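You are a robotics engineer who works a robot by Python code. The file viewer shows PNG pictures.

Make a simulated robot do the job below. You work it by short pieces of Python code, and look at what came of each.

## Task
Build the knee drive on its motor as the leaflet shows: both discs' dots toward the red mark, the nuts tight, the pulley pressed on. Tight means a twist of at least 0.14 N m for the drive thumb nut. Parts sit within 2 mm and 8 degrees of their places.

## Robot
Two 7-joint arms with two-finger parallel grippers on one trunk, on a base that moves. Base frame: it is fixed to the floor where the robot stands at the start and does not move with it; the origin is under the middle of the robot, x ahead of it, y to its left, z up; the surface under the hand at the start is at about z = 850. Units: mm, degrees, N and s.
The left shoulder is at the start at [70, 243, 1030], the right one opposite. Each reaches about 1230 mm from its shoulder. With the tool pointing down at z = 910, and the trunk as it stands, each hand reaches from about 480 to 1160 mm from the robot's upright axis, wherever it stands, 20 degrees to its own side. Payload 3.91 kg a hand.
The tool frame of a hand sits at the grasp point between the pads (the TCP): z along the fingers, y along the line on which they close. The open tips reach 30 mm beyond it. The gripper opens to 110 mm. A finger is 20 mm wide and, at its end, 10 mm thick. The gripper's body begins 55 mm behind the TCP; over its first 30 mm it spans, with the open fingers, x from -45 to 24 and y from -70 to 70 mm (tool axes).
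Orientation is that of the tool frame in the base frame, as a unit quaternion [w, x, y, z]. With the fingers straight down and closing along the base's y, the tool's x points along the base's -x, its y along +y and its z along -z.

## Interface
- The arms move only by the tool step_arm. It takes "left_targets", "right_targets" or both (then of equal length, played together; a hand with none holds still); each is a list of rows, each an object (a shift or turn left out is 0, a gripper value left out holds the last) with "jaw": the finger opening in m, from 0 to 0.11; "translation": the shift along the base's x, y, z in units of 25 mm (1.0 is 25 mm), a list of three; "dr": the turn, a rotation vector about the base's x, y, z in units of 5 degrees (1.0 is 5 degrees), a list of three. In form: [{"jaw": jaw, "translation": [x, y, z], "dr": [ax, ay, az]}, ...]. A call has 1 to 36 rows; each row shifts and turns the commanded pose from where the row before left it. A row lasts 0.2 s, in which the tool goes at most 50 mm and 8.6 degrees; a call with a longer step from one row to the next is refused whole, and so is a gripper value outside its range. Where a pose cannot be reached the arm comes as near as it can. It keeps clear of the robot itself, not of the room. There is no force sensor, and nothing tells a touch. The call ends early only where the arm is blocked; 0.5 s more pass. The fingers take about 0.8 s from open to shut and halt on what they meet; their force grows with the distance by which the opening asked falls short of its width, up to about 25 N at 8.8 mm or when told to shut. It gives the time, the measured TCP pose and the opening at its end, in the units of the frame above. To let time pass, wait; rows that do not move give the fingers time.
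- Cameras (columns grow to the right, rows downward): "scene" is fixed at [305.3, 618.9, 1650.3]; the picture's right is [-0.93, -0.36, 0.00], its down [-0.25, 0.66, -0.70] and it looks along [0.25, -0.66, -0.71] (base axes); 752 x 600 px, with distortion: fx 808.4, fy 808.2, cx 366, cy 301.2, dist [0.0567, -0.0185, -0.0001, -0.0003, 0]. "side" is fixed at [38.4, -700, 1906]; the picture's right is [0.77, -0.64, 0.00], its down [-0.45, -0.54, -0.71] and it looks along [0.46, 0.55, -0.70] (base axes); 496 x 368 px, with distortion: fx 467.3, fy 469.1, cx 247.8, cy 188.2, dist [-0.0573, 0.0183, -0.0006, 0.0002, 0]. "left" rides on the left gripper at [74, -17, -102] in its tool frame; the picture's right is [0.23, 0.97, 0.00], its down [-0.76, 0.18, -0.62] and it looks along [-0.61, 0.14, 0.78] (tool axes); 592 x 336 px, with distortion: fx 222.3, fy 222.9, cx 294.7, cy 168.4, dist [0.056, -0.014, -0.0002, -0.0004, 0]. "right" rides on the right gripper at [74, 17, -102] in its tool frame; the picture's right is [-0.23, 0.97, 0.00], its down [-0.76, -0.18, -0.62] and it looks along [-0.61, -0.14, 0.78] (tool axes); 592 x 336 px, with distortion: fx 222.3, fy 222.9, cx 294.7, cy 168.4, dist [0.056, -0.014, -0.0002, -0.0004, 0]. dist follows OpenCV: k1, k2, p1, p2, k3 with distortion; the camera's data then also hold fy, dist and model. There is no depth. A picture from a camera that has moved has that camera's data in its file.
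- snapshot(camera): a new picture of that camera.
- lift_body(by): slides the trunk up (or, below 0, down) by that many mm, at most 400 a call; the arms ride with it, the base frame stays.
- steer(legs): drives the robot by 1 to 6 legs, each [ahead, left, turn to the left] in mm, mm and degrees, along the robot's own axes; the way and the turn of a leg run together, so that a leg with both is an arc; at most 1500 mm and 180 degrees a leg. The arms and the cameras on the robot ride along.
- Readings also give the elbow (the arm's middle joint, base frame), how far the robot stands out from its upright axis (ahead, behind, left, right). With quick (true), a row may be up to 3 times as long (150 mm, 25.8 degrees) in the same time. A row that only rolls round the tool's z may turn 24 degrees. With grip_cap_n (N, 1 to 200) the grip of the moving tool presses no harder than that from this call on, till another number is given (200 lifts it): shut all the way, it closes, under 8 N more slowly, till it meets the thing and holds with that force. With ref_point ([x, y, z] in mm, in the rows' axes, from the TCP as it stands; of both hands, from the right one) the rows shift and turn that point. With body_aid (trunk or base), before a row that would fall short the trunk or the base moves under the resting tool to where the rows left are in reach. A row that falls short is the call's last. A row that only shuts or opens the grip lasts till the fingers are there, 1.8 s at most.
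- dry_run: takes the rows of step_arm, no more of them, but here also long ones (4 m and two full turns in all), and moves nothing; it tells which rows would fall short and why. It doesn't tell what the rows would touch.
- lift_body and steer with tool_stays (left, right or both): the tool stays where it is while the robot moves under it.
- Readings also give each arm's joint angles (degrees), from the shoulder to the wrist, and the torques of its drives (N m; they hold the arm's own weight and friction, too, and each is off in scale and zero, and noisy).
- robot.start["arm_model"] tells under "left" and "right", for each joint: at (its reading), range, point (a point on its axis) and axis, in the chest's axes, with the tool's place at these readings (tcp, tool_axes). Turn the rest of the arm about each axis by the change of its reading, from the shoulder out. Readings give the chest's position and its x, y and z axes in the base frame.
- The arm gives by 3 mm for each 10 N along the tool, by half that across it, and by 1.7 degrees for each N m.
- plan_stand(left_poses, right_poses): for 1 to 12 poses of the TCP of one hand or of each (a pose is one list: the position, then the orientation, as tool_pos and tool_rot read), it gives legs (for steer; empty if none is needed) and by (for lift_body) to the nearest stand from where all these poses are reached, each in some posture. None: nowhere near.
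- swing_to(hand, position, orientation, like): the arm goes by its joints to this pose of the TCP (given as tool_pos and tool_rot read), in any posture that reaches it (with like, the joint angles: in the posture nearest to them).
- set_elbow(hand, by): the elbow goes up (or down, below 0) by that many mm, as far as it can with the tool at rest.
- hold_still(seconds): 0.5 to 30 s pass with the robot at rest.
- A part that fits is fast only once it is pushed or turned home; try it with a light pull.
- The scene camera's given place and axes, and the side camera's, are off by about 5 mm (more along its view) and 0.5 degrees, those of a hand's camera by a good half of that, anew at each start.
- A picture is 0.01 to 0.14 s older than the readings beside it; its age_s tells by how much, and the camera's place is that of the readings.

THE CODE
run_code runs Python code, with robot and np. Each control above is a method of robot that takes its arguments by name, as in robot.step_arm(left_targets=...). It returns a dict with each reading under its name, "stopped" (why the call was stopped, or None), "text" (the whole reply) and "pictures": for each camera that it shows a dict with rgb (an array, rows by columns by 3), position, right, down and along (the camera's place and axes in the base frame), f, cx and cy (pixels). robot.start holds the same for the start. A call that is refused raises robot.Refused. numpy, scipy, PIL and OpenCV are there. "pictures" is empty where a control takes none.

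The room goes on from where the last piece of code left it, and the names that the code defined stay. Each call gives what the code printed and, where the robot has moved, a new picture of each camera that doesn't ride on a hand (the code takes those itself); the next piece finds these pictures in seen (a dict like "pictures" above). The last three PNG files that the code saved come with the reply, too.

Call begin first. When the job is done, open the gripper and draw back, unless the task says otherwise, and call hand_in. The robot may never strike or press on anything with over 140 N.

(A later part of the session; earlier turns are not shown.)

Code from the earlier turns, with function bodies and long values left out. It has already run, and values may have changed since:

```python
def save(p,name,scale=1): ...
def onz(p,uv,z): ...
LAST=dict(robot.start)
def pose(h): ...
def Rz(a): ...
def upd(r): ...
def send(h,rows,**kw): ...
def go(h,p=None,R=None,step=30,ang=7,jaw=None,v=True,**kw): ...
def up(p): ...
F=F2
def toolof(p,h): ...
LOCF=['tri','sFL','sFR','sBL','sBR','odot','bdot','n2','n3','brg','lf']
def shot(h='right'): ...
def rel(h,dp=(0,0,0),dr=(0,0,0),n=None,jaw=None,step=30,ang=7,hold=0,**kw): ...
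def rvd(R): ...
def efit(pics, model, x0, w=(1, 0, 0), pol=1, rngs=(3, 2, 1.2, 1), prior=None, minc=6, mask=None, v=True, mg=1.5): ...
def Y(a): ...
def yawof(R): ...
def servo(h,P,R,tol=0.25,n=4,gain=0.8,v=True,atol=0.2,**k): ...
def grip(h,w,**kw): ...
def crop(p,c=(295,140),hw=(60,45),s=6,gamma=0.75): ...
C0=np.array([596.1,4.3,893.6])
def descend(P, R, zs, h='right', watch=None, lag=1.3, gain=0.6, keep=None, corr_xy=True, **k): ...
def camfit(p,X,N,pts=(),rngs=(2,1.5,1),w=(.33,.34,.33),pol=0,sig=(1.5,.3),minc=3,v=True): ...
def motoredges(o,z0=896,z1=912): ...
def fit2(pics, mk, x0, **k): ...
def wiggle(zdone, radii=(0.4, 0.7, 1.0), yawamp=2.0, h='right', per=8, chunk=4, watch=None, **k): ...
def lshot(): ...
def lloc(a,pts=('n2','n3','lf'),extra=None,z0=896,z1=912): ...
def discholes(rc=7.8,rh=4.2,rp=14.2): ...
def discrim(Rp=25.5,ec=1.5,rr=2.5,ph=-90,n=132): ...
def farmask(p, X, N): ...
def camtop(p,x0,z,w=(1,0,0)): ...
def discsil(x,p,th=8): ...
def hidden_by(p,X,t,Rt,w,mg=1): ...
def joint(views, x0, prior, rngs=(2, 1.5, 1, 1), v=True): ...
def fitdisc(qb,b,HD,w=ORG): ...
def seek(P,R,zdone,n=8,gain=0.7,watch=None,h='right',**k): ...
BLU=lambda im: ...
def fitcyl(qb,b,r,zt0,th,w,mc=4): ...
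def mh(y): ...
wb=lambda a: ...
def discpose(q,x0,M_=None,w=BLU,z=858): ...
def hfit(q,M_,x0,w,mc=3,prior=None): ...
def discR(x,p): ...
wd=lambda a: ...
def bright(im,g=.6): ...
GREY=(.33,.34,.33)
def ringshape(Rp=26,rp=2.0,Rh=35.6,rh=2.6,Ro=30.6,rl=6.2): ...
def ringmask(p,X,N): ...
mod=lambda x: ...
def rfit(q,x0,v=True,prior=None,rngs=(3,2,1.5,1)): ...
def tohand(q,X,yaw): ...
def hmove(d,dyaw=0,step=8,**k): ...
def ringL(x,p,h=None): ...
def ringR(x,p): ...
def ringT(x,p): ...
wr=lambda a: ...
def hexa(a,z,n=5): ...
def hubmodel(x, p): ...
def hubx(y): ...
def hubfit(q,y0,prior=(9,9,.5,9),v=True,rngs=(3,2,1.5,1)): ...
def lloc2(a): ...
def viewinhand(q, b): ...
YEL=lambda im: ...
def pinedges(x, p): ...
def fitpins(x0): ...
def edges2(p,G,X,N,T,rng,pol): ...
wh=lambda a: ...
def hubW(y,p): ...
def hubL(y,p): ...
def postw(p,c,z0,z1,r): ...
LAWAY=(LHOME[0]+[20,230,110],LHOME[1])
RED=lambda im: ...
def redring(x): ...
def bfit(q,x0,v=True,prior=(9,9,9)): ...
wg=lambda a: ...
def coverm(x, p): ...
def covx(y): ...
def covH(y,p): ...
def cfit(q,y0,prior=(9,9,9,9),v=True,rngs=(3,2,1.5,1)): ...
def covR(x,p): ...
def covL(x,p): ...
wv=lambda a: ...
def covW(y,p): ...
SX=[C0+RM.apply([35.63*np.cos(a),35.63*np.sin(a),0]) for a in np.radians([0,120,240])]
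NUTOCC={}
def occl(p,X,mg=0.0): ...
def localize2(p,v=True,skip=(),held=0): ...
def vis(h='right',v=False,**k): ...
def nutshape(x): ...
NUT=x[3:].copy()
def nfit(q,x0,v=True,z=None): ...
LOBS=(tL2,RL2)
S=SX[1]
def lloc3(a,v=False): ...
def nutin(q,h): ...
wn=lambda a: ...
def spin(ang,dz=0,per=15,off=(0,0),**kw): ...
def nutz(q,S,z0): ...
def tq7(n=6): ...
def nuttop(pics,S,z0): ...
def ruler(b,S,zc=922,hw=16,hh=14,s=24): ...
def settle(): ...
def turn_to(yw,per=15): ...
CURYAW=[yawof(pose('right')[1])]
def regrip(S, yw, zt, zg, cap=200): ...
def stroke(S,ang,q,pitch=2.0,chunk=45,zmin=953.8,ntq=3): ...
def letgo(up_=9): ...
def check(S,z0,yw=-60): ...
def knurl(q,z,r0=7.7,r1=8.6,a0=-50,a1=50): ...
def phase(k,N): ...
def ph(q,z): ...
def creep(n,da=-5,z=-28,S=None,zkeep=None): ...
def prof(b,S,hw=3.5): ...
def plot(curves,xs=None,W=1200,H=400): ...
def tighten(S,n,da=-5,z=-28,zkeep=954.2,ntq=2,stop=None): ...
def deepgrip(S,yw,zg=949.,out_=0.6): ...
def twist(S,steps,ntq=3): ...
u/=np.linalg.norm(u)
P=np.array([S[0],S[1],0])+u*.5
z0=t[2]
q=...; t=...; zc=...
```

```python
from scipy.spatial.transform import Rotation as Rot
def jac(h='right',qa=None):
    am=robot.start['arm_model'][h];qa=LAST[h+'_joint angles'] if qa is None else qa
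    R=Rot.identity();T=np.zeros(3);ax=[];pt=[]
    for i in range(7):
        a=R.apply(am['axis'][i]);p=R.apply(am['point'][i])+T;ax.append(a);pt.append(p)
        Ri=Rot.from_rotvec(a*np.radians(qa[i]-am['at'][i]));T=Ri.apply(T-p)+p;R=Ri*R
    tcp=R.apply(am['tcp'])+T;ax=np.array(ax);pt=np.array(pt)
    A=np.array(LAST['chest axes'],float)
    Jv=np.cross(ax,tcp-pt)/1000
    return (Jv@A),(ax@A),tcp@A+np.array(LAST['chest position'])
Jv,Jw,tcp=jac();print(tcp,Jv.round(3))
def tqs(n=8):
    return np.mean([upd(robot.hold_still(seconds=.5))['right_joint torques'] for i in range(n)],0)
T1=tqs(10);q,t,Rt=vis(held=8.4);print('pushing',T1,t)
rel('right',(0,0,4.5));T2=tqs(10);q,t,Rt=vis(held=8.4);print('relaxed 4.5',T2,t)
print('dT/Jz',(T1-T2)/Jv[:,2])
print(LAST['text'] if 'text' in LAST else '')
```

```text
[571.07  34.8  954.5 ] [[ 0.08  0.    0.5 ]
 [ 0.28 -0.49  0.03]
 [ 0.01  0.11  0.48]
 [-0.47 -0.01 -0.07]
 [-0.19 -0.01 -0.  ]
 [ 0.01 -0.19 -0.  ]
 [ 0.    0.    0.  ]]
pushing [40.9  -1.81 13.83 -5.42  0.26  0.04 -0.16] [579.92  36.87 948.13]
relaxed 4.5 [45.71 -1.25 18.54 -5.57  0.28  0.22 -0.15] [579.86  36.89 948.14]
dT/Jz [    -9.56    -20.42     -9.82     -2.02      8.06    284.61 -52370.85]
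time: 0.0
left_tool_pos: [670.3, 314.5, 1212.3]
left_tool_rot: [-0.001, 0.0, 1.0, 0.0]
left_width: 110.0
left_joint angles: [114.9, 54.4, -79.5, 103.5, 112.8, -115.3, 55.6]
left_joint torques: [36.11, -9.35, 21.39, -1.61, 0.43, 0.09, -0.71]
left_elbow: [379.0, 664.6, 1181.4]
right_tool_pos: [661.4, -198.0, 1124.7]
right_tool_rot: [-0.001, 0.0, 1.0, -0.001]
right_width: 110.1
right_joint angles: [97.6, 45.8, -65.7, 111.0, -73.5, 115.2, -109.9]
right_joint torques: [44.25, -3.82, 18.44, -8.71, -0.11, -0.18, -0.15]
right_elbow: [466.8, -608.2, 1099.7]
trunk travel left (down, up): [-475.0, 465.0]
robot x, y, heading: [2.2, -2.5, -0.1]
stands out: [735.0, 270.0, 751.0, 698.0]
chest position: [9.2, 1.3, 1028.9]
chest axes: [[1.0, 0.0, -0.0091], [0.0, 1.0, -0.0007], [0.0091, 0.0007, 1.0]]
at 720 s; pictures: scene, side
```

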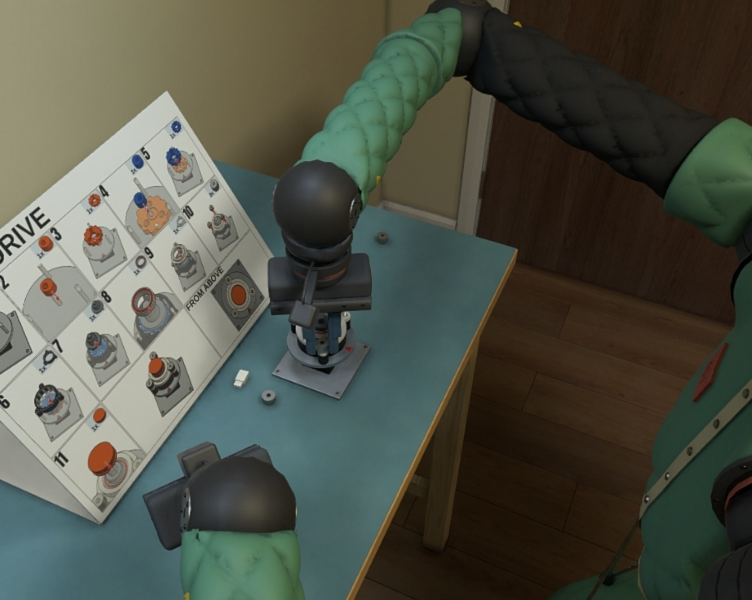

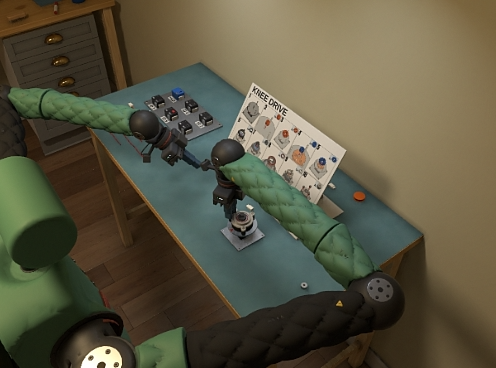

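```python
def absph(n=1,zt=926.8):
    v=[]
    for i in range(n):
        q,t,Rt=vis(held=8.4);p_,a_=ph(q,zt-t[2]);v.append([(p_[1]+yawof(Rt))%12,(p_[2]+yawof(Rt))%12,a_[1],a_[2],yawof(Rt),*(t-[S[0],S[1],0])])
    print('abs phase',np.array(v).round(2));return q
absph(2)
rel('right',(0,0,1.5));grip('right',23);absph(2)
for k in range(3):
    turn_to(-53);grip('right',0);send('right',[dict(dr=[0,0,-22/5])]);CURYAW[0]-=22;print('tq',LAST['right_joint torques'][6],LAST['right_width'])
    grip('right',23);turn_to(-64);absph(2)
```

```text
abs phase [[  7.17   9.48   9.91   3.17 -64.11  -0.43   0.67 948.08]
 [  7.6    9.83  10.02   3.39 -64.1   -0.34   0.65 948.24]]
width 23.2
abs phase [[  6.63   8.97  11.4    2.34 -64.11  -0.45  -0.02 948.47]
 [  6.83   8.72  11.76   2.15 -64.11  -0.44  -0.03 948.44]]
width 15.9
tq 0.03 15.6
width 22.5
abs phase [[  2.     4.69  11.97   3.77 -64.18  -0.12   0.09 948.23]
 [  1.79   4.52  12.94   4.27 -64.18  -0.13   0.09 948.24]]
width 16.2
tq -0.04 15.6
width 22.5
abs phase [[  0.98   3.23  12.2    3.98 -64.27  -0.58   0.12 948.57]
 [  0.9    2.93  12.7    4.08 -64.33  -0.51   0.2  948.6 ]]
width 15.9
tq 0.11 15.5
width 23.6
abs phase [[  0.42   2.99   8.47   2.82 -64.25  -0.1    0.63 947.59]
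 [  0.42   2.95   9.1    2.38 -64.25  -0.1    0.62 947.58]]
at 731 s; pictures: scene, side
```

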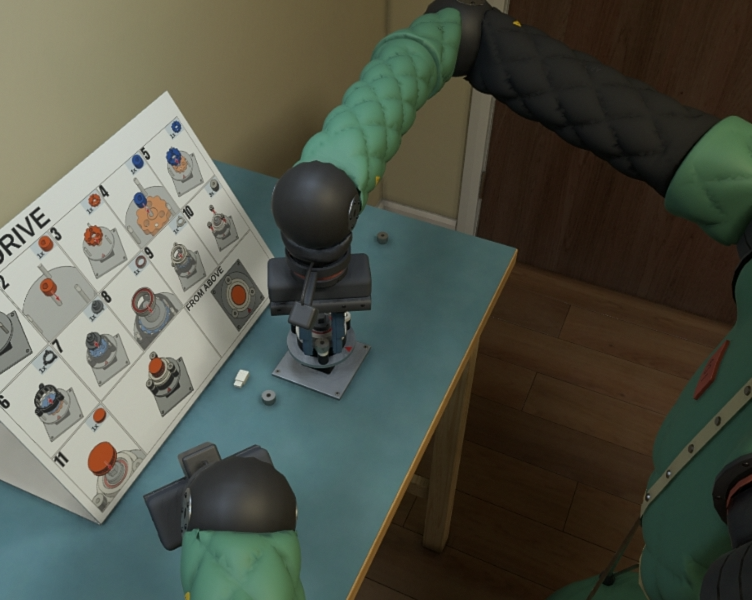

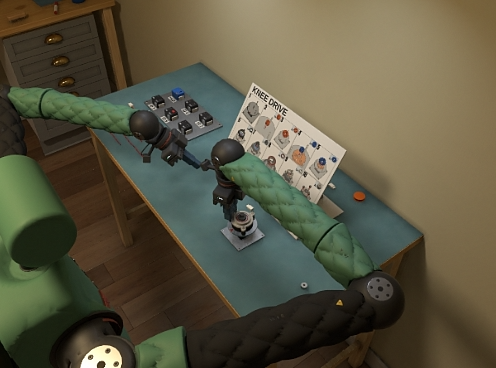

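```python
def jaw(w): upd(robot.step_arm(right_targets=[{'jaw':w/1000}]))
def brisk(yc,n=6,amp=11,base=True,ph_=True):
    A=[];B=[]
    for k in range(n):
        turn_to(yc+amp,per=22);jaw(0);w0=LAST['right_width'];t0=LAST['time'];send('right',[dict(dr=[0,0,-2*amp/5])]);CURYAW[0]-=2*amp;a=[LAST['right_joint torques'][6],LAST['right_joint angles'][6],LAST['time']-t0,w0,LAST['right_width']]
        a.append(upd(robot.hold_still(seconds=.5))['right_joint torques'][6]);A.append(a)
        jaw(23)
        if base:
            turn_to(yc+amp,per=22);send('right',[dict(dr=[0,0,-2*amp/5])]);CURYAW[0]-=2*amp;b_=[LAST['right_joint torques'][6],LAST['right_joint angles'][6]];b_.append(upd(robot.hold_still(seconds=.5))['right_joint torques'][6]);B.append(b_)
        if ph_: turn_to(yc);absph(1)
    A=np.array(A);B=np.array(B);print(A);print(B);print('mean',A.mean(0).round(3),B.mean(0).round(3) if base else '')
    return A,B
rel('right',(0,0,1.2))
A1,B1=brisk(-64,n=10)
```

```text
abs phase [[ 11.57   2.01  12.26   2.88 -64.19  -0.37   0.13 949.33]]
abs phase [[  9.94  11.81  12.05   1.62 -64.81   0.46   1.13 949.55]]
abs phase [[ 10.61   0.97  12.83   4.33 -64.06  -0.35   0.05 949.75]]
abs phase [[  9.8    1.01  11.48   3.08 -64.     0.     0.08 949.49]]
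abs phase [[  9.49   0.4   11.61   3.02 -63.92  -0.08   0.02 949.15]]
abs phase [[  9.32  10.81  13.8    3.23 -63.94  -0.52   0.51 949.38]]
abs phase [[  8.65  11.12  12.7    2.64 -64.33   0.39   0.88 949.31]]
abs phase [[  9.22  11.35  13.61   3.34 -64.13   0.08   0.16 949.72]]
abs phase [[  8.93   0.25  14.46   3.39 -64.12   0.22  -0.1  949.21]]
abs phase [[  8.37  10.83  11.7    3.11 -64.3   -0.     0.55 949.65]]
[[  0.01 -12.1    0.6   15.8   15.6   -0.05]
 [  0.09 -12.1    0.7   15.9   15.7   -0.2 ]
 [  0.14 -11.8    0.8   15.9   15.4   -0.01]
 [  0.03 -11.8    0.7   15.8   15.5   -0.24]
 [ -0.06 -12.1    0.7   16.1   15.5   -0.04]
 [ -0.15 -11.8    0.7   16.1   15.5   -0.13]
 [ -0.02 -11.8    0.7   15.8   15.5   -0.01]
 [ -0.12 -11.9    0.7   15.8   15.6   -0.06]
 [  0.06 -12.     0.6   16.    15.8    0.02]
 [  0.01 -12.1    0.6   15.9   15.6    0.02]]
[[ -0.08 -11.8   -0.17]
 [ -0.14 -12.    -0.26]
 [ -0.25 -11.7   -0.25]
 [ -0.01 -11.8   -0.18]
 [ -0.32 -11.9    0.02]
 [ -0.19 -11.7   -0.12]
 [ -0.13 -11.8   -0.22]
 [ -0.06 -11.4   -0.1 ]
 [ -0.36 -11.8   -0.18]
 [ -0.08 -11.9   -0.28]]
mean [ -0.   -11.95   0.68  15.91  15.57  -0.07] [ -0.16 -11.78  -0.17]
at 788 s; pictures: scene, side
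```

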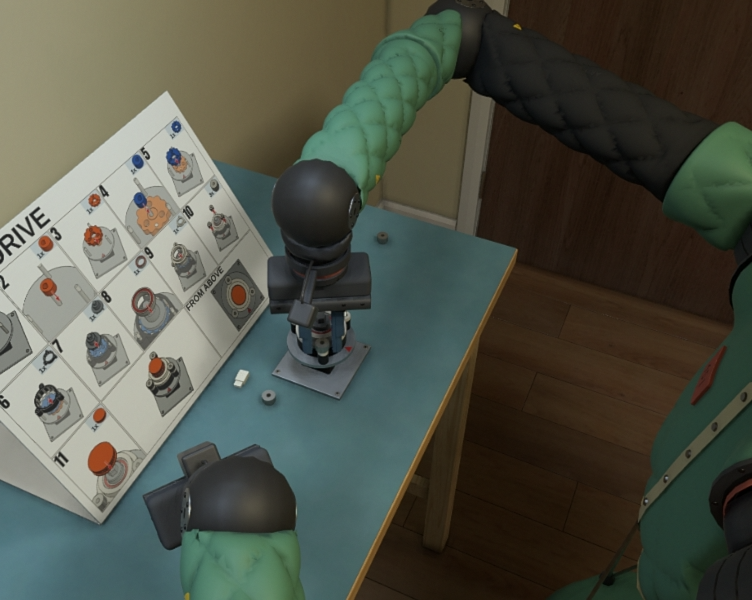

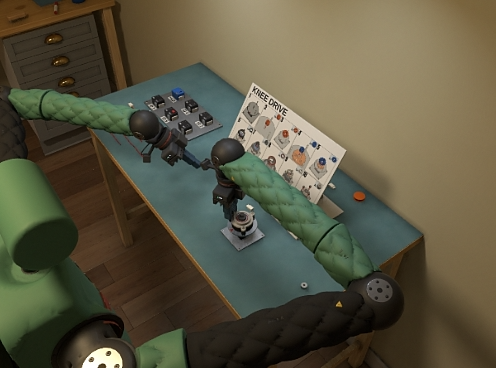

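```python
rel('right',(0,0,9),n=2)
q,t,Rt=servo('right',P+[0,0,959],Y(-64),n=2)
descend(P,Y(-64),[955.5,952.8],lag=1.8,held=8.4)
grip('right',0,grip_cap_n=200);q,t,Rt=vis(held=8.4);z0=t[2];T0=tqs(6);t0=LAST['time'];print(t,T0)
send('right',[dict(translation=[0,0,-12/25])]);rec=[(LAST['time']-t0,LAST['right_tool_pos'][2],*((np.array(LAST['right_joint torques'])-T0)[[0,2]]/[.5,.48]))]
for i in range(5):
    upd(robot.hold_still(seconds=.5));rec.append((LAST['time']-t0,LAST['right_tool_pos'][2],*((np.array(LAST['right_joint torques'])-T0)[[0,2]]/[.5,.48])))
print(np.array(rec));q,t,Rt=vis(held=8.4);print(t[2]-z0)
rel('right',(0,0,6));grip('right',23);absph(1)
```

```text
servo 1 left over [-0.15 -0.04 -0.26] [0.19 0.02 0.15]
z cmd 955.5 lag 0.67 xy err [ 0.67 -0.17] rot [ 0.03  0.   -0.07] w 23.3 
z cmd 952.8 lag 1.34 xy err [ 0.24 -0.22] rot [-0.03  0.13 -0.1 ] w 23.3 
width 15.8
[580.54  36.56 953.83] [47.59 -1.23 20.33 -6.97 -0.08 -0.26 -0.14]
[[  0.5  947.9  -17.54 -15.77]
 [  1.   947.8  -16.56 -14.13]
 [  1.5  947.8  -15.68 -13.96]
 [  2.   947.8  -15.32 -14.59]
 [  2.6  947.8  -11.34 -11.02]
 [  3.1  947.8  -15.28 -15.73]]
-5.76483734372971
width 22.7
abs phase [[  8.9   11.99  14.15   3.74 -64.15   0.5   -0.28 947.52]]
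at 798 s; pictures: scene, side
```

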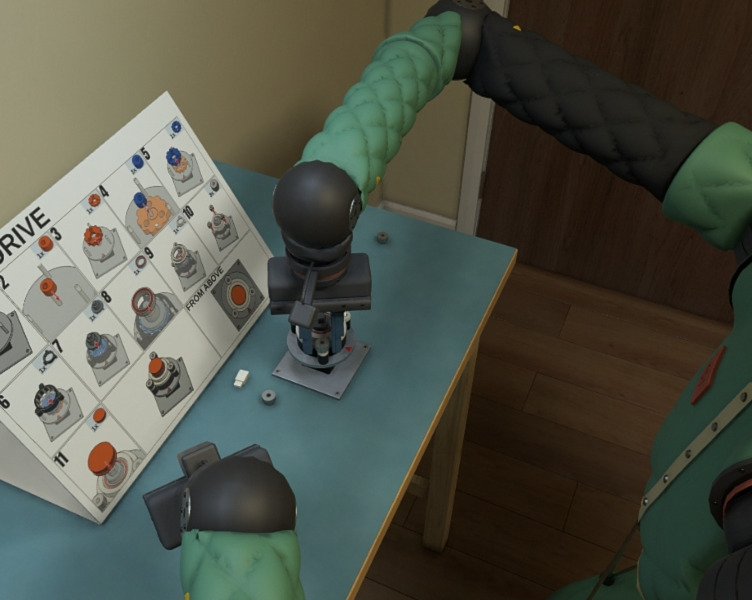

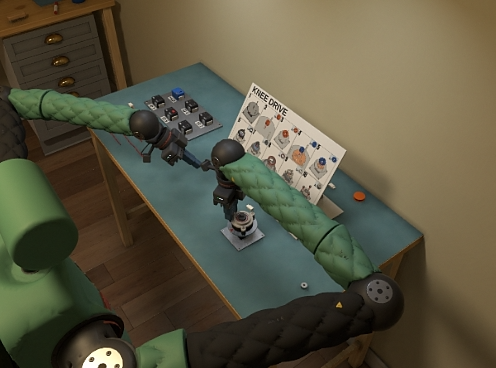

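```python
rel('right',(0,0,40));NUTOCC[1]=(SX[1][0],SX[1][1],8.4,915,927)
go('left',LAWAY[0]+[0,40,20],LAWAY[1])
print({k:np.round(v,1) for k,v in F.items() if k in('n1','n2','sFL','sFR','sBL','sBR','lf','tri')},LOCF,NUTOCC)
N2=np.array(F['n2'],float)
turn_to(-113.7)
go('right',[N2[0],N2[1],990],Y(-113.7));go('right',[N2[0],N2[1],930],Y(-113.7))
q,t,Rt=vis(v=True);print(t);save(up(q),'a.png')
```

```text
left at [ 605.8  449.2 1074.8] err [-0.3  1.3  0.7] rot err [-0.26  0.15 -0.24] w 0.3
{'lf': array([726.7, -27.6, 893.9]), 'n2': array([631.8,  85.7, 861.9]), 'sBL': array([640.2,  43.1, 855.9]), 'sBR': array([634.8, -39.9, 855.9]), 'sFL': array([557.2,  48.4, 855.8]), 'sFR': array([551.9, -34.6, 855.9]), 'tri': array([558.6,   6.6, 893.6]), 'n1': array([ 603.7, -242.2,  861.8])} ['tri', 'sFL', 'sFR', 'sBL', 'sBR', 'n2', 'lf', 'n1'] {1: (np.float64(580.2910777286517), np.float64(36.23078258700321), 8.4, 915, 927)}
right at [630.2  86.2 991.1] err [-1.57  0.55  1.1 ] rot err [-0.25  0.38 -0.13] w 22.7
right at [631.1  85.7 927.9] err [-0.67  0.05 -2.1 ] rot err [-0.16  0.03 -0.13] w 22.7
loc2 [-0.22  0.47  0.11 -0.04 -0.02 -0.01] {'n2': 0.01} edges 0 
[631.07  84.7  929.14]
at 805 s; pictures: scene, side, a.png
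```

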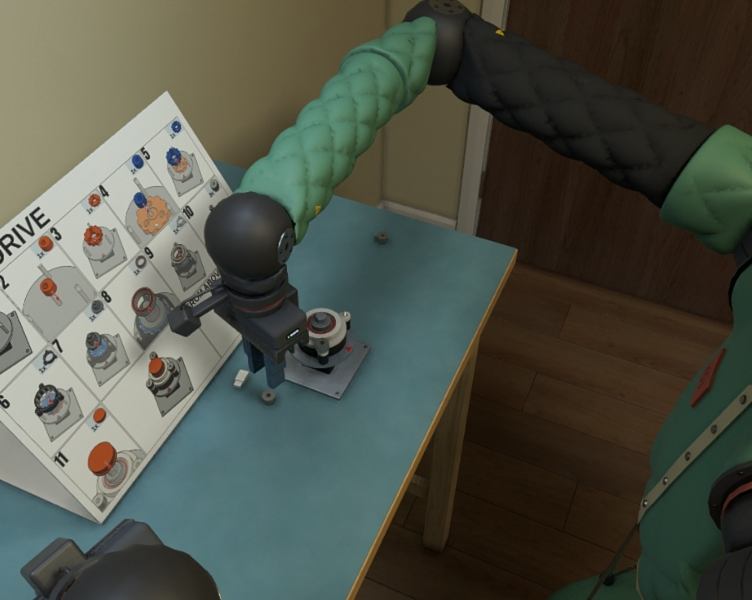

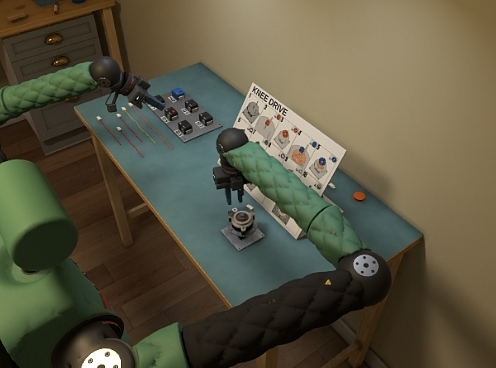

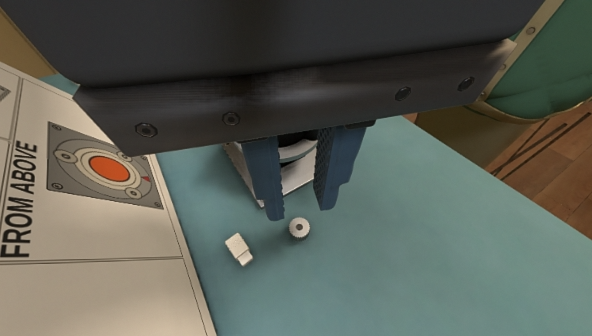

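```python
for uv in[(225,241),(238,232),(248,247),(253,259),(243,266)]:
    X=onz(q,uv,857);print(uv,X,Rz(113.7).apply(X-N2)[:2])
q,t,Rt=servo('right',[N2[0],N2[1],900],Y(-113.7),n=3)
x=nuttop([q],N2,861.8);print(x,t);save(crop(q,(295,170),(90,70),5),'a.png')
```

```text
(225, 241) [446.42 -10.57 857.  ] [ 162.61 -131.05]
(238, 232) [474.12  -7.15 857.  ] [ 148.34 -107.05]
(248, 247) [460.54 -39.36 857.  ] [ 183.3  -106.55]
(253, 259) [444.81 -66.   857.  ] [ 214.01 -110.24]
(243, 266) [419.5  -71.15 857.  ] [ 228.9  -131.34]
servo 3 left over [-0.52 -1.17  0.2 ] [-0.09 -0.34  0.09]
fit [631.65  85.68 859.04] n 43 mad 0.203
[631.65  85.68 859.04] [632.3   86.82 899.8 ]
at 806 s; pictures: scene, side, a.png
```

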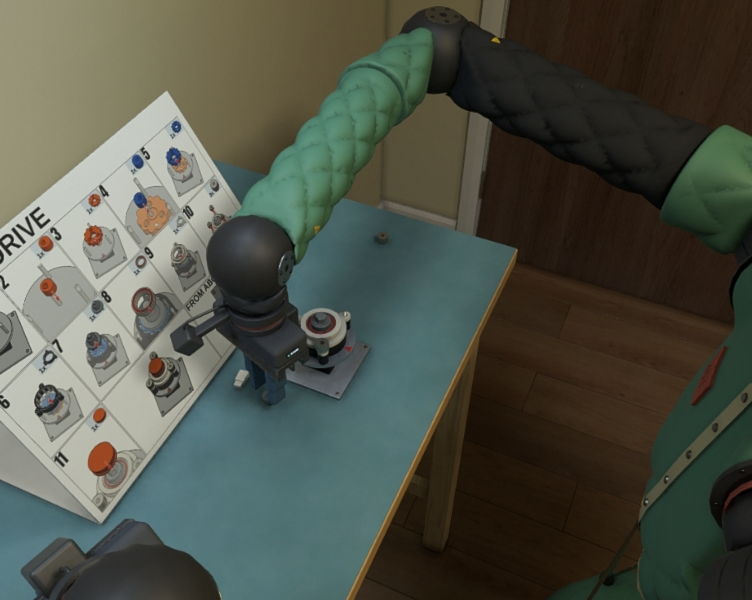

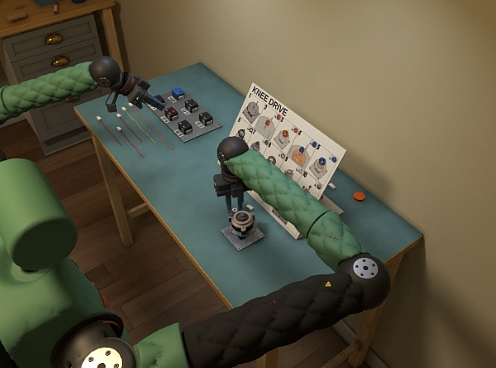

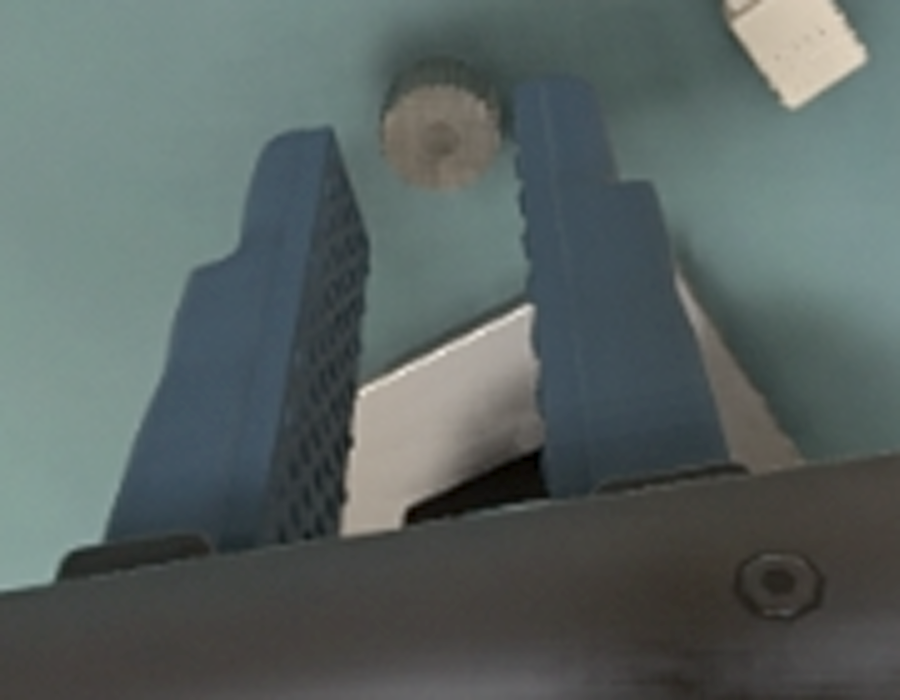

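```python
def nutxy(q,x0,z):
    return efit([q],lambda x:nutshape([x[0],x[1],z,*NUT]),x0[:2],w=GREY,pol=0,rngs=(2,1.5,1),minc=2)
def pickn(N,yw,zg=886.8):
    grip('right',26)
    zc=None
    for z in(893,889.5,zg):
        q=shot();t,Rt=toolof(q,'right');x=nutxy(q,N,861.8);d=np.r_[(x-t[:2])*.75,0];zc=t[2] if zc is None else zc;d[2]=z-zc;zc=z
        rel('right',d,step=5);print('nut-hand',x-t[:2],t[2])
    q,t,Rt=vis();x=nutxy(q,N,861.8);print('nut-hand',x-t[:2],t[2],pose('right')[0][2])
    return q
q=pickn(N2,-113.7);save(crop(q,(295,150),(70,55),6),'a.png')
```

```text
width 26.0
fit [631.85  85.91] n 46 mad 0.118
nut-hand [-0.07  0.35] 899.6958550632551
fit [632.87  86.42] n 50 mad 0.127
nut-hand [ 0.18 -0.36] 893.7737086715975
fit [632.41  85.32] n 49 mad 0.129
nut-hand [0.9  0.43] 890.1455982289978
fit [631.69  86.  ] n 48 mad 0.149
nut-hand [-0.91 -0.67] 888.4147442234932 886.6
at 809 s; pictures: scene, side, a.png
```

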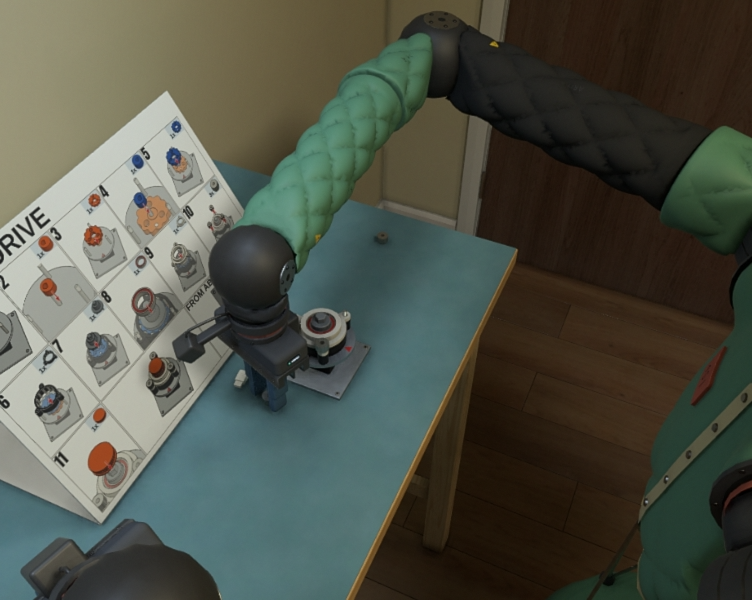

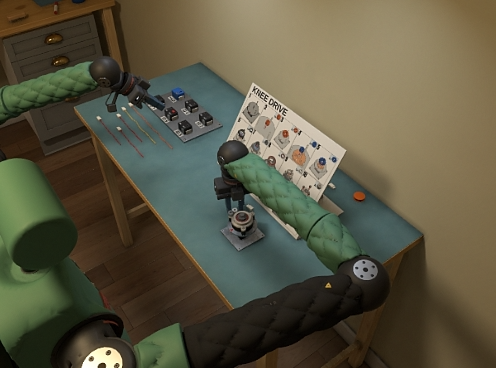

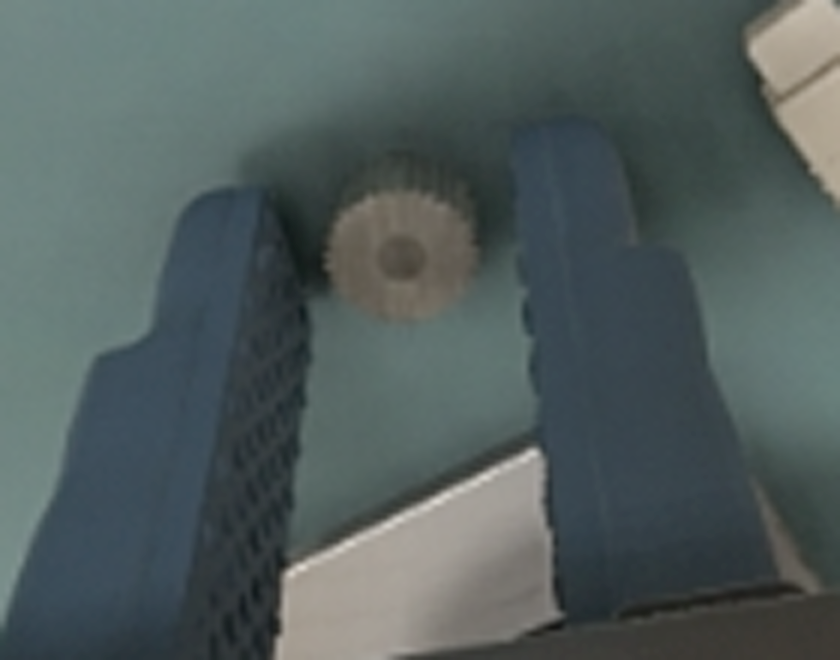

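```python
rel('right',(-.6,-.45,-.8));q,t,Rt=vis();x=nutxy(q,N2,861.8);print(x-t[:2],t[2],pose('right')[0][2])
grip('right',0,grip_cap_n=24);q=shot();t,Rt=toolof(q,'right');zin=861.8-t[2];print(zin,nfit(q,[0,0,zin]))
LOCF.remove('n2')
rel('right',(0,0,25),step=10);q=shot();h=nfit(q,[0,0,zin]);print(h,LAST['right_width']);save(crop(q,(295,150),(70,55),6),'a.png')
```

```text
fit [631.75  86.06] n 50 mad 0.114
[0.07 0.01] 886.7369923331031 886.3
width 15.5
fit [-0.08  0.27] n 37 mad 0.176
-23.931970986354713 [ -0.08   0.27 -23.93]
fit [-0.1   0.21] n 35 mad 0.105
[ -0.1    0.21 -23.93] 15.5
at 811 s; pictures: scene, side, a.png
```

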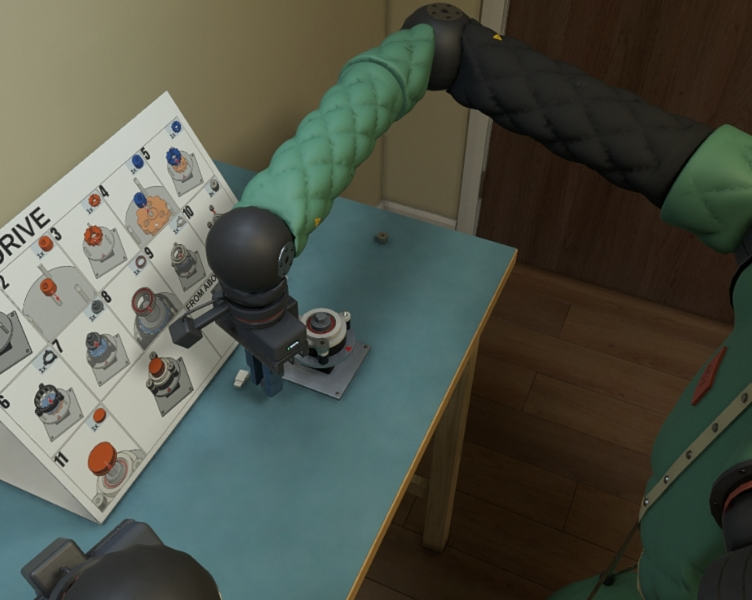

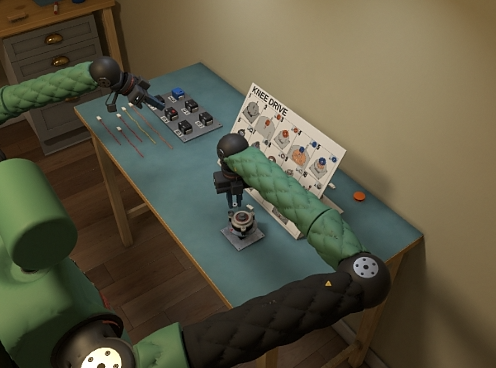

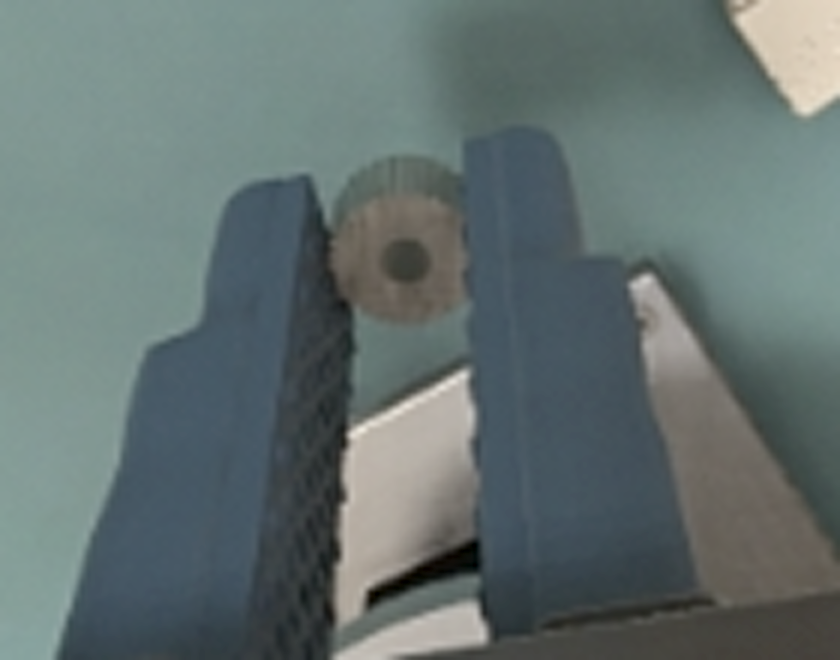

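```python
rel('right',(0,0,75));S=SX[0];print(S)
turn_to(-3.7)
go('right',[S[0],S[1],985],Y(-3.7))
go('left',LOBS[0]+[0,60,40],LOBS[1]);go('left',LOBS[0],LOBS[1])
q,t,Rt=servo('right',[S[0],S[1],965],Y(-3.7),n=3,held=8.4);h=nfit(q,[0,0,-24.3]);print(t,h,q['q'])
b=lloc3(lshot());save(ruler(b,S,zc=930,hw=22,hh=18,s=22),'b.png');save(crop(q,(295,150),(90,70),5),'a.png')
```

```text
[631.66   2.03 893.6 ]
right at [632.9   0.4 985.9] err [ 1.24 -1.63  0.9 ] rot err [ 0.11 -0.12 -0.08] w 15.5
left at [611.5 328.1 989.6] err [ 0.32 -1.88  1.32] rot err [ 0.22 -0.3  -0.07] w 0.3
left at [612.7 269.  947.6] err [ 1.52 -0.98 -0.68] rot err [-0.02  0.22  0.05] w 0.3
servo 3 left over [-0.4   0.35 -0.62] [ 0.03  0.51 -0.25]
fit [0.03 0.17] n 36 mad 0.239
[632.06   1.67 965.62] [  0.03   0.17 -24.3 ] (2, 79)
at 820 s; pictures: scene, side, b.png, a.png
```

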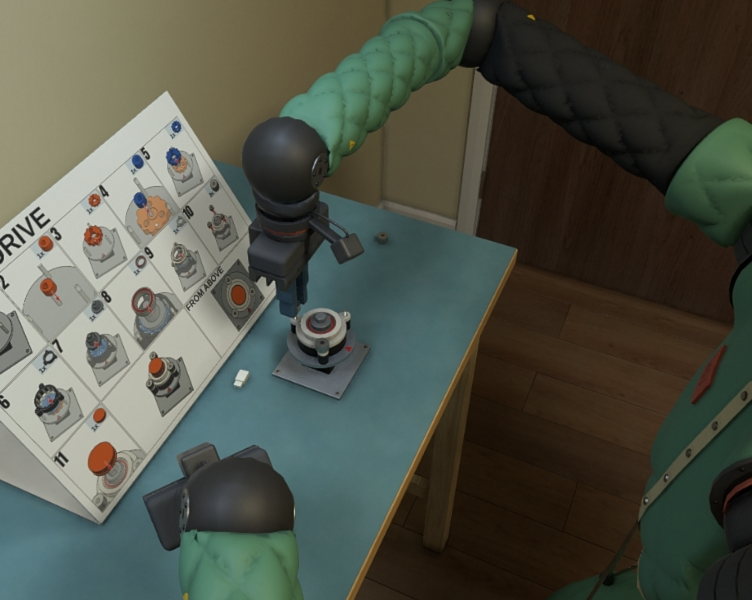

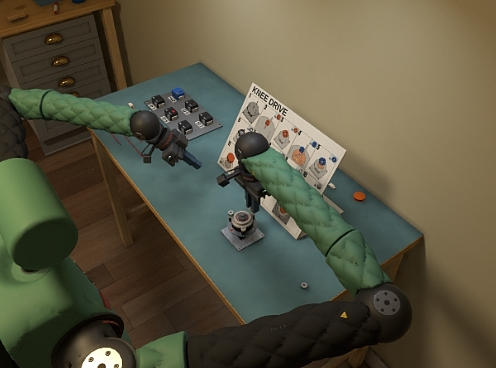

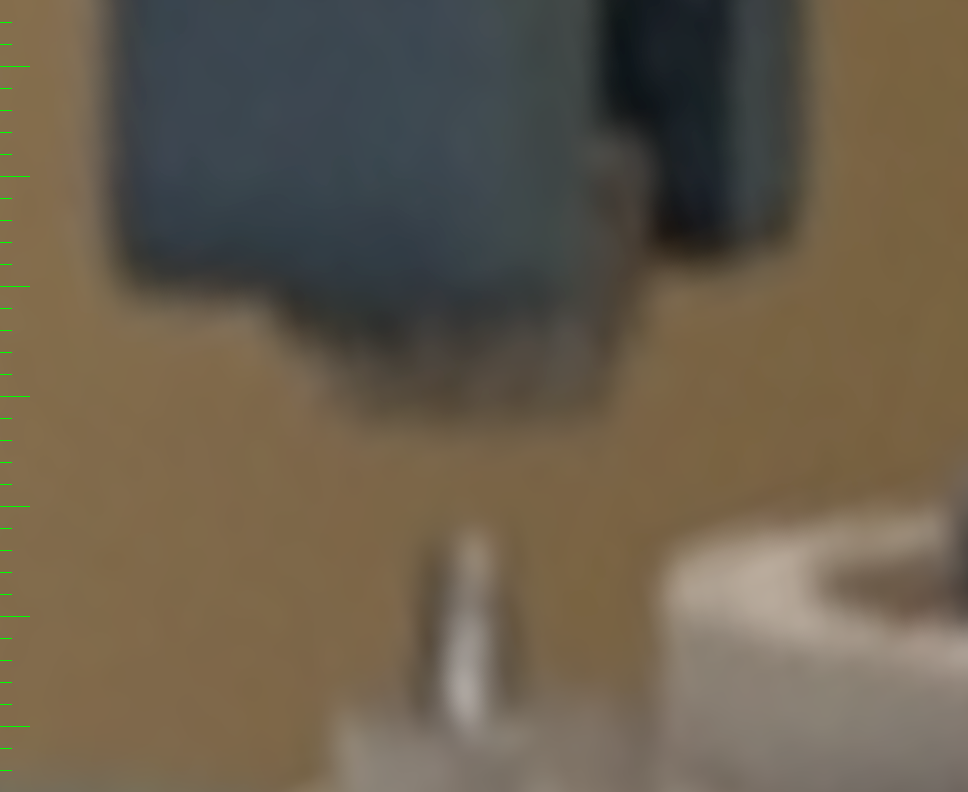

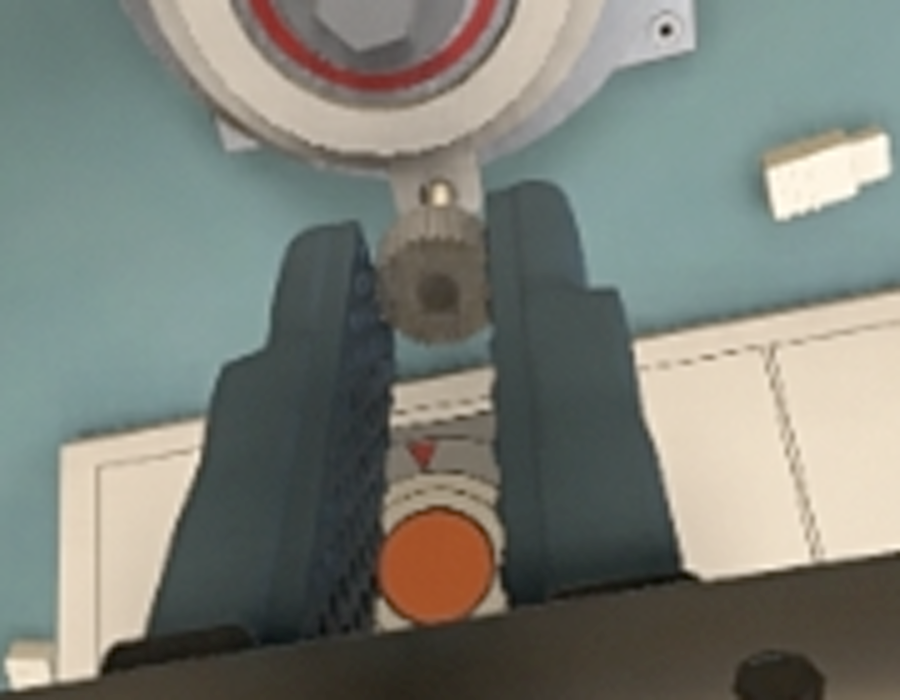

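```python
Pn=np.array([S[0]-0.05,S[1]-0.17,0]);R=Y(-3.7)
q,t,Rt=servo('right',Pn+[0,0,962],R,n=3,held=8.4)
pics=descend(Pn,R,[960,958.5,957,955.7,954.5,953.3],lag=2.0,held=8.4,watch=lambda q:nfit(q,[0,0,-24.3],v=False))
b=lloc3(lshot());save(ruler(b,S,zc=925,hw=22,hh=15,s=22),'b.png');save(crop(pics[-1],(295,150),(70,55),6),'a.png')
```

```text
servo 3 left over [-0.03  0.3   0.48] [-0.12 -0.12  0.24]
z cmd 960.0 lag 1.12 xy err [-0.14 -0.11] rot [-0.14 -0.37 -0.23] w 15.5 [  0.06   0.14 -24.3 ]
z cmd 958.5 lag 0.64 xy err [ 0.44 -0.22] rot [-0.12 -0.41 -0.22] w 15.5 [  0.04   0.18 -24.3 ]
z cmd 957.0 lag 0.43 xy err [-0.43 -0.22] rot [-0.15 -0.8  -0.31] w 15.5 [  0.08   0.19 -24.3 ]
z cmd 955.7 lag -0.30 xy err [0.04 0.07] rot [-0.18 -0.8  -0.33] w 15.6 [ -0.03   0.23 -24.3 ]
z cmd 954.5 lag 0.60 xy err [-0.11  0.05] rot [-0.18 -0.79 -0.33] w 15.5 [ -0.21   0.3  -24.3 ]
z cmd 953.3 lag 1.81 xy err [-0.11  0.02] rot [-0.17 -0.8  -0.34] w 15.5 [ -0.15   0.28 -24.3 ]
at 824 s; pictures: scene, side, b.png, a.png
```

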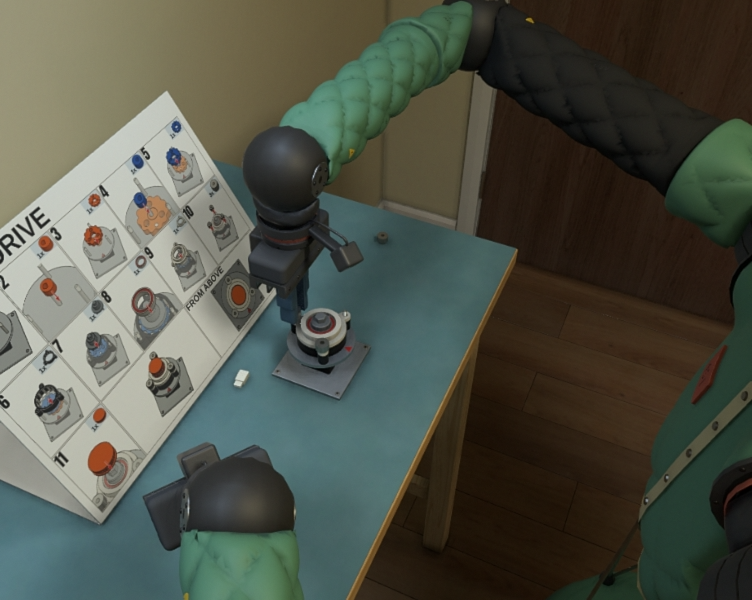

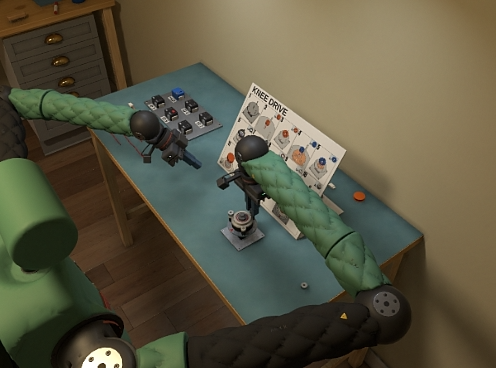

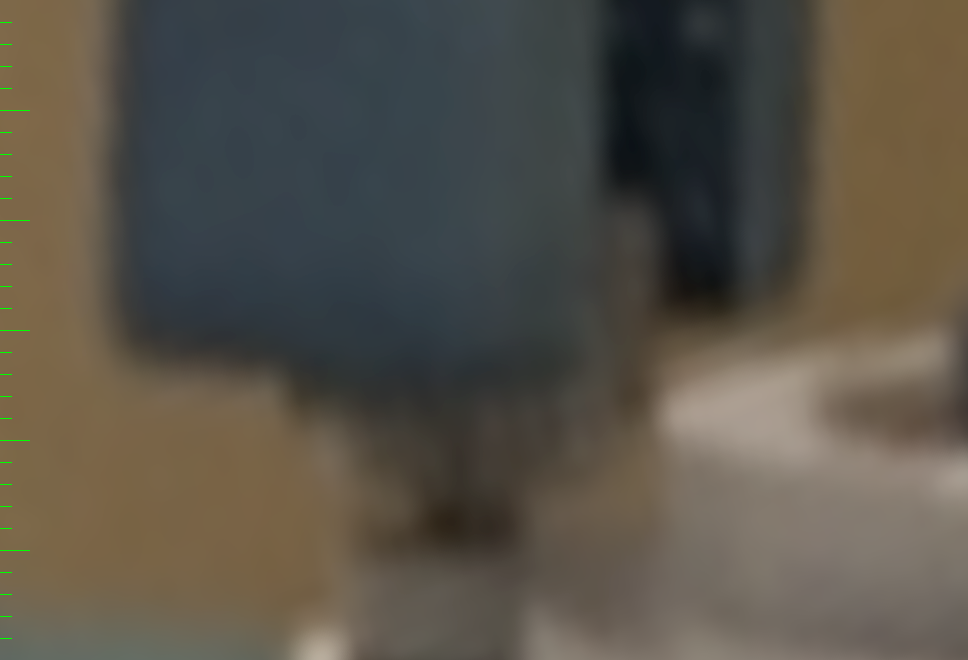

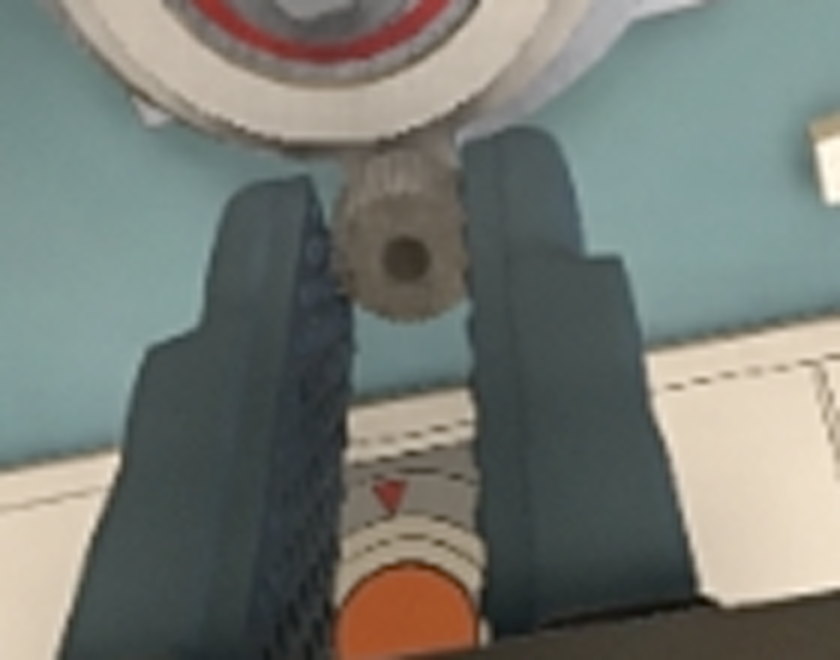

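```python
rel('right',(0,0,0.2),(0.1,0.5,0),ref_point=[0,0,-30]);q,t,Rt=vis(held=8.4);print(t-[S[0],S[1],0],rvd(Rt*R.inv()))
q=stroke(S,-225,q,pitch=0.4,zmin=954.2,ntq=1)
save(crop(q,(295,150),(70,55),6),'a.png')
```

```text
[  0.3    0.02 954.97] [-0.23  0.07 -0.19]
yaw -48.4 z 954.51 err [0.39 0.6 ] tq (-0.07, 0.0) w 15.5 (1, 67)
yaw -93.7 z 954.56 err [0.42 0.43] tq (-0.16, 0.0) w 15.5 (3, 30)
yaw -138.7 z 954.85 err [0.59 0.6 ] tq (-0.16, 0.0) w 15.5 (2, 4)
yaw 176.3 z 954.38 err [ 0.48 -0.48] tq (0.04, 0.0) w 15.5 (2, 8)
yaw 131.3 z 953.21 err [ 0.26 -0.77] tq (0.03, 0.0) w 15.5 (2, 26)
low
at 833 s; pictures: scene, side, a.png
```

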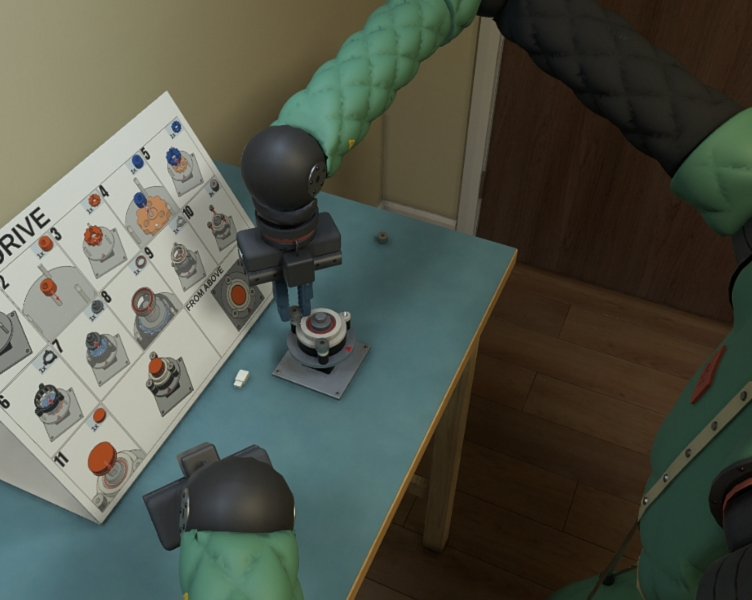

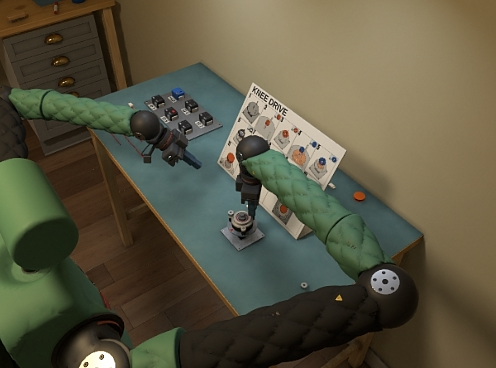

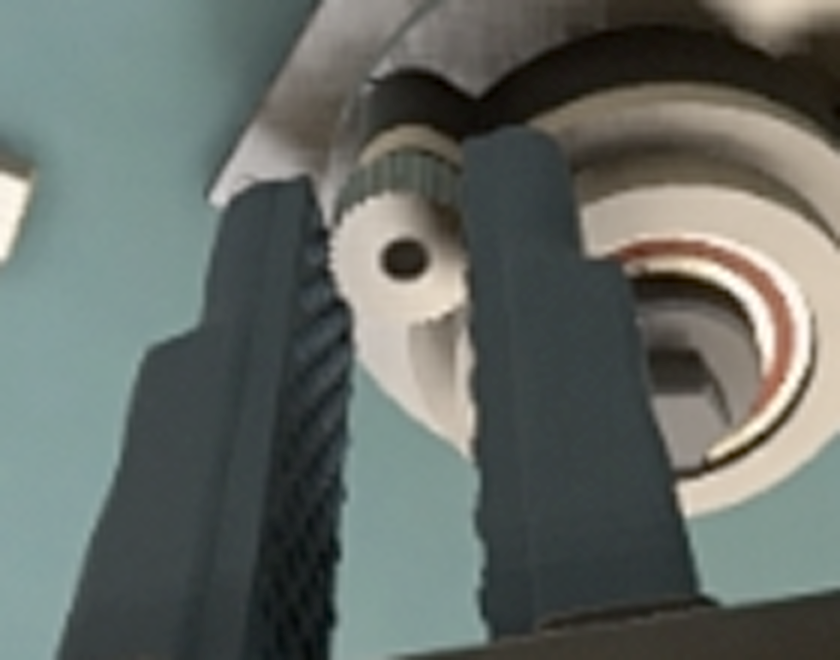

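```python
print(pose('right')[0]);letgo(10)
x,q1,b=check(S,930,yw=-3.7);print(x,toolof(q1,'right')[0]);save(ruler(b,S,zc=923,hw=22,hh=15,s=22),'b.png');save(crop(q1,(295,150),(70,55),6),'a.png');rel('right',(0,0,-12))
```

```text
[631.9   2.1 953.7]
width 23.3
fit [633.14   1.68 927.93] n 43 mad 0.122
[633.14   1.68 927.93] [630.51   1.07 975.17]
at 840 s; pictures: scene, side, b.png, a.png
```

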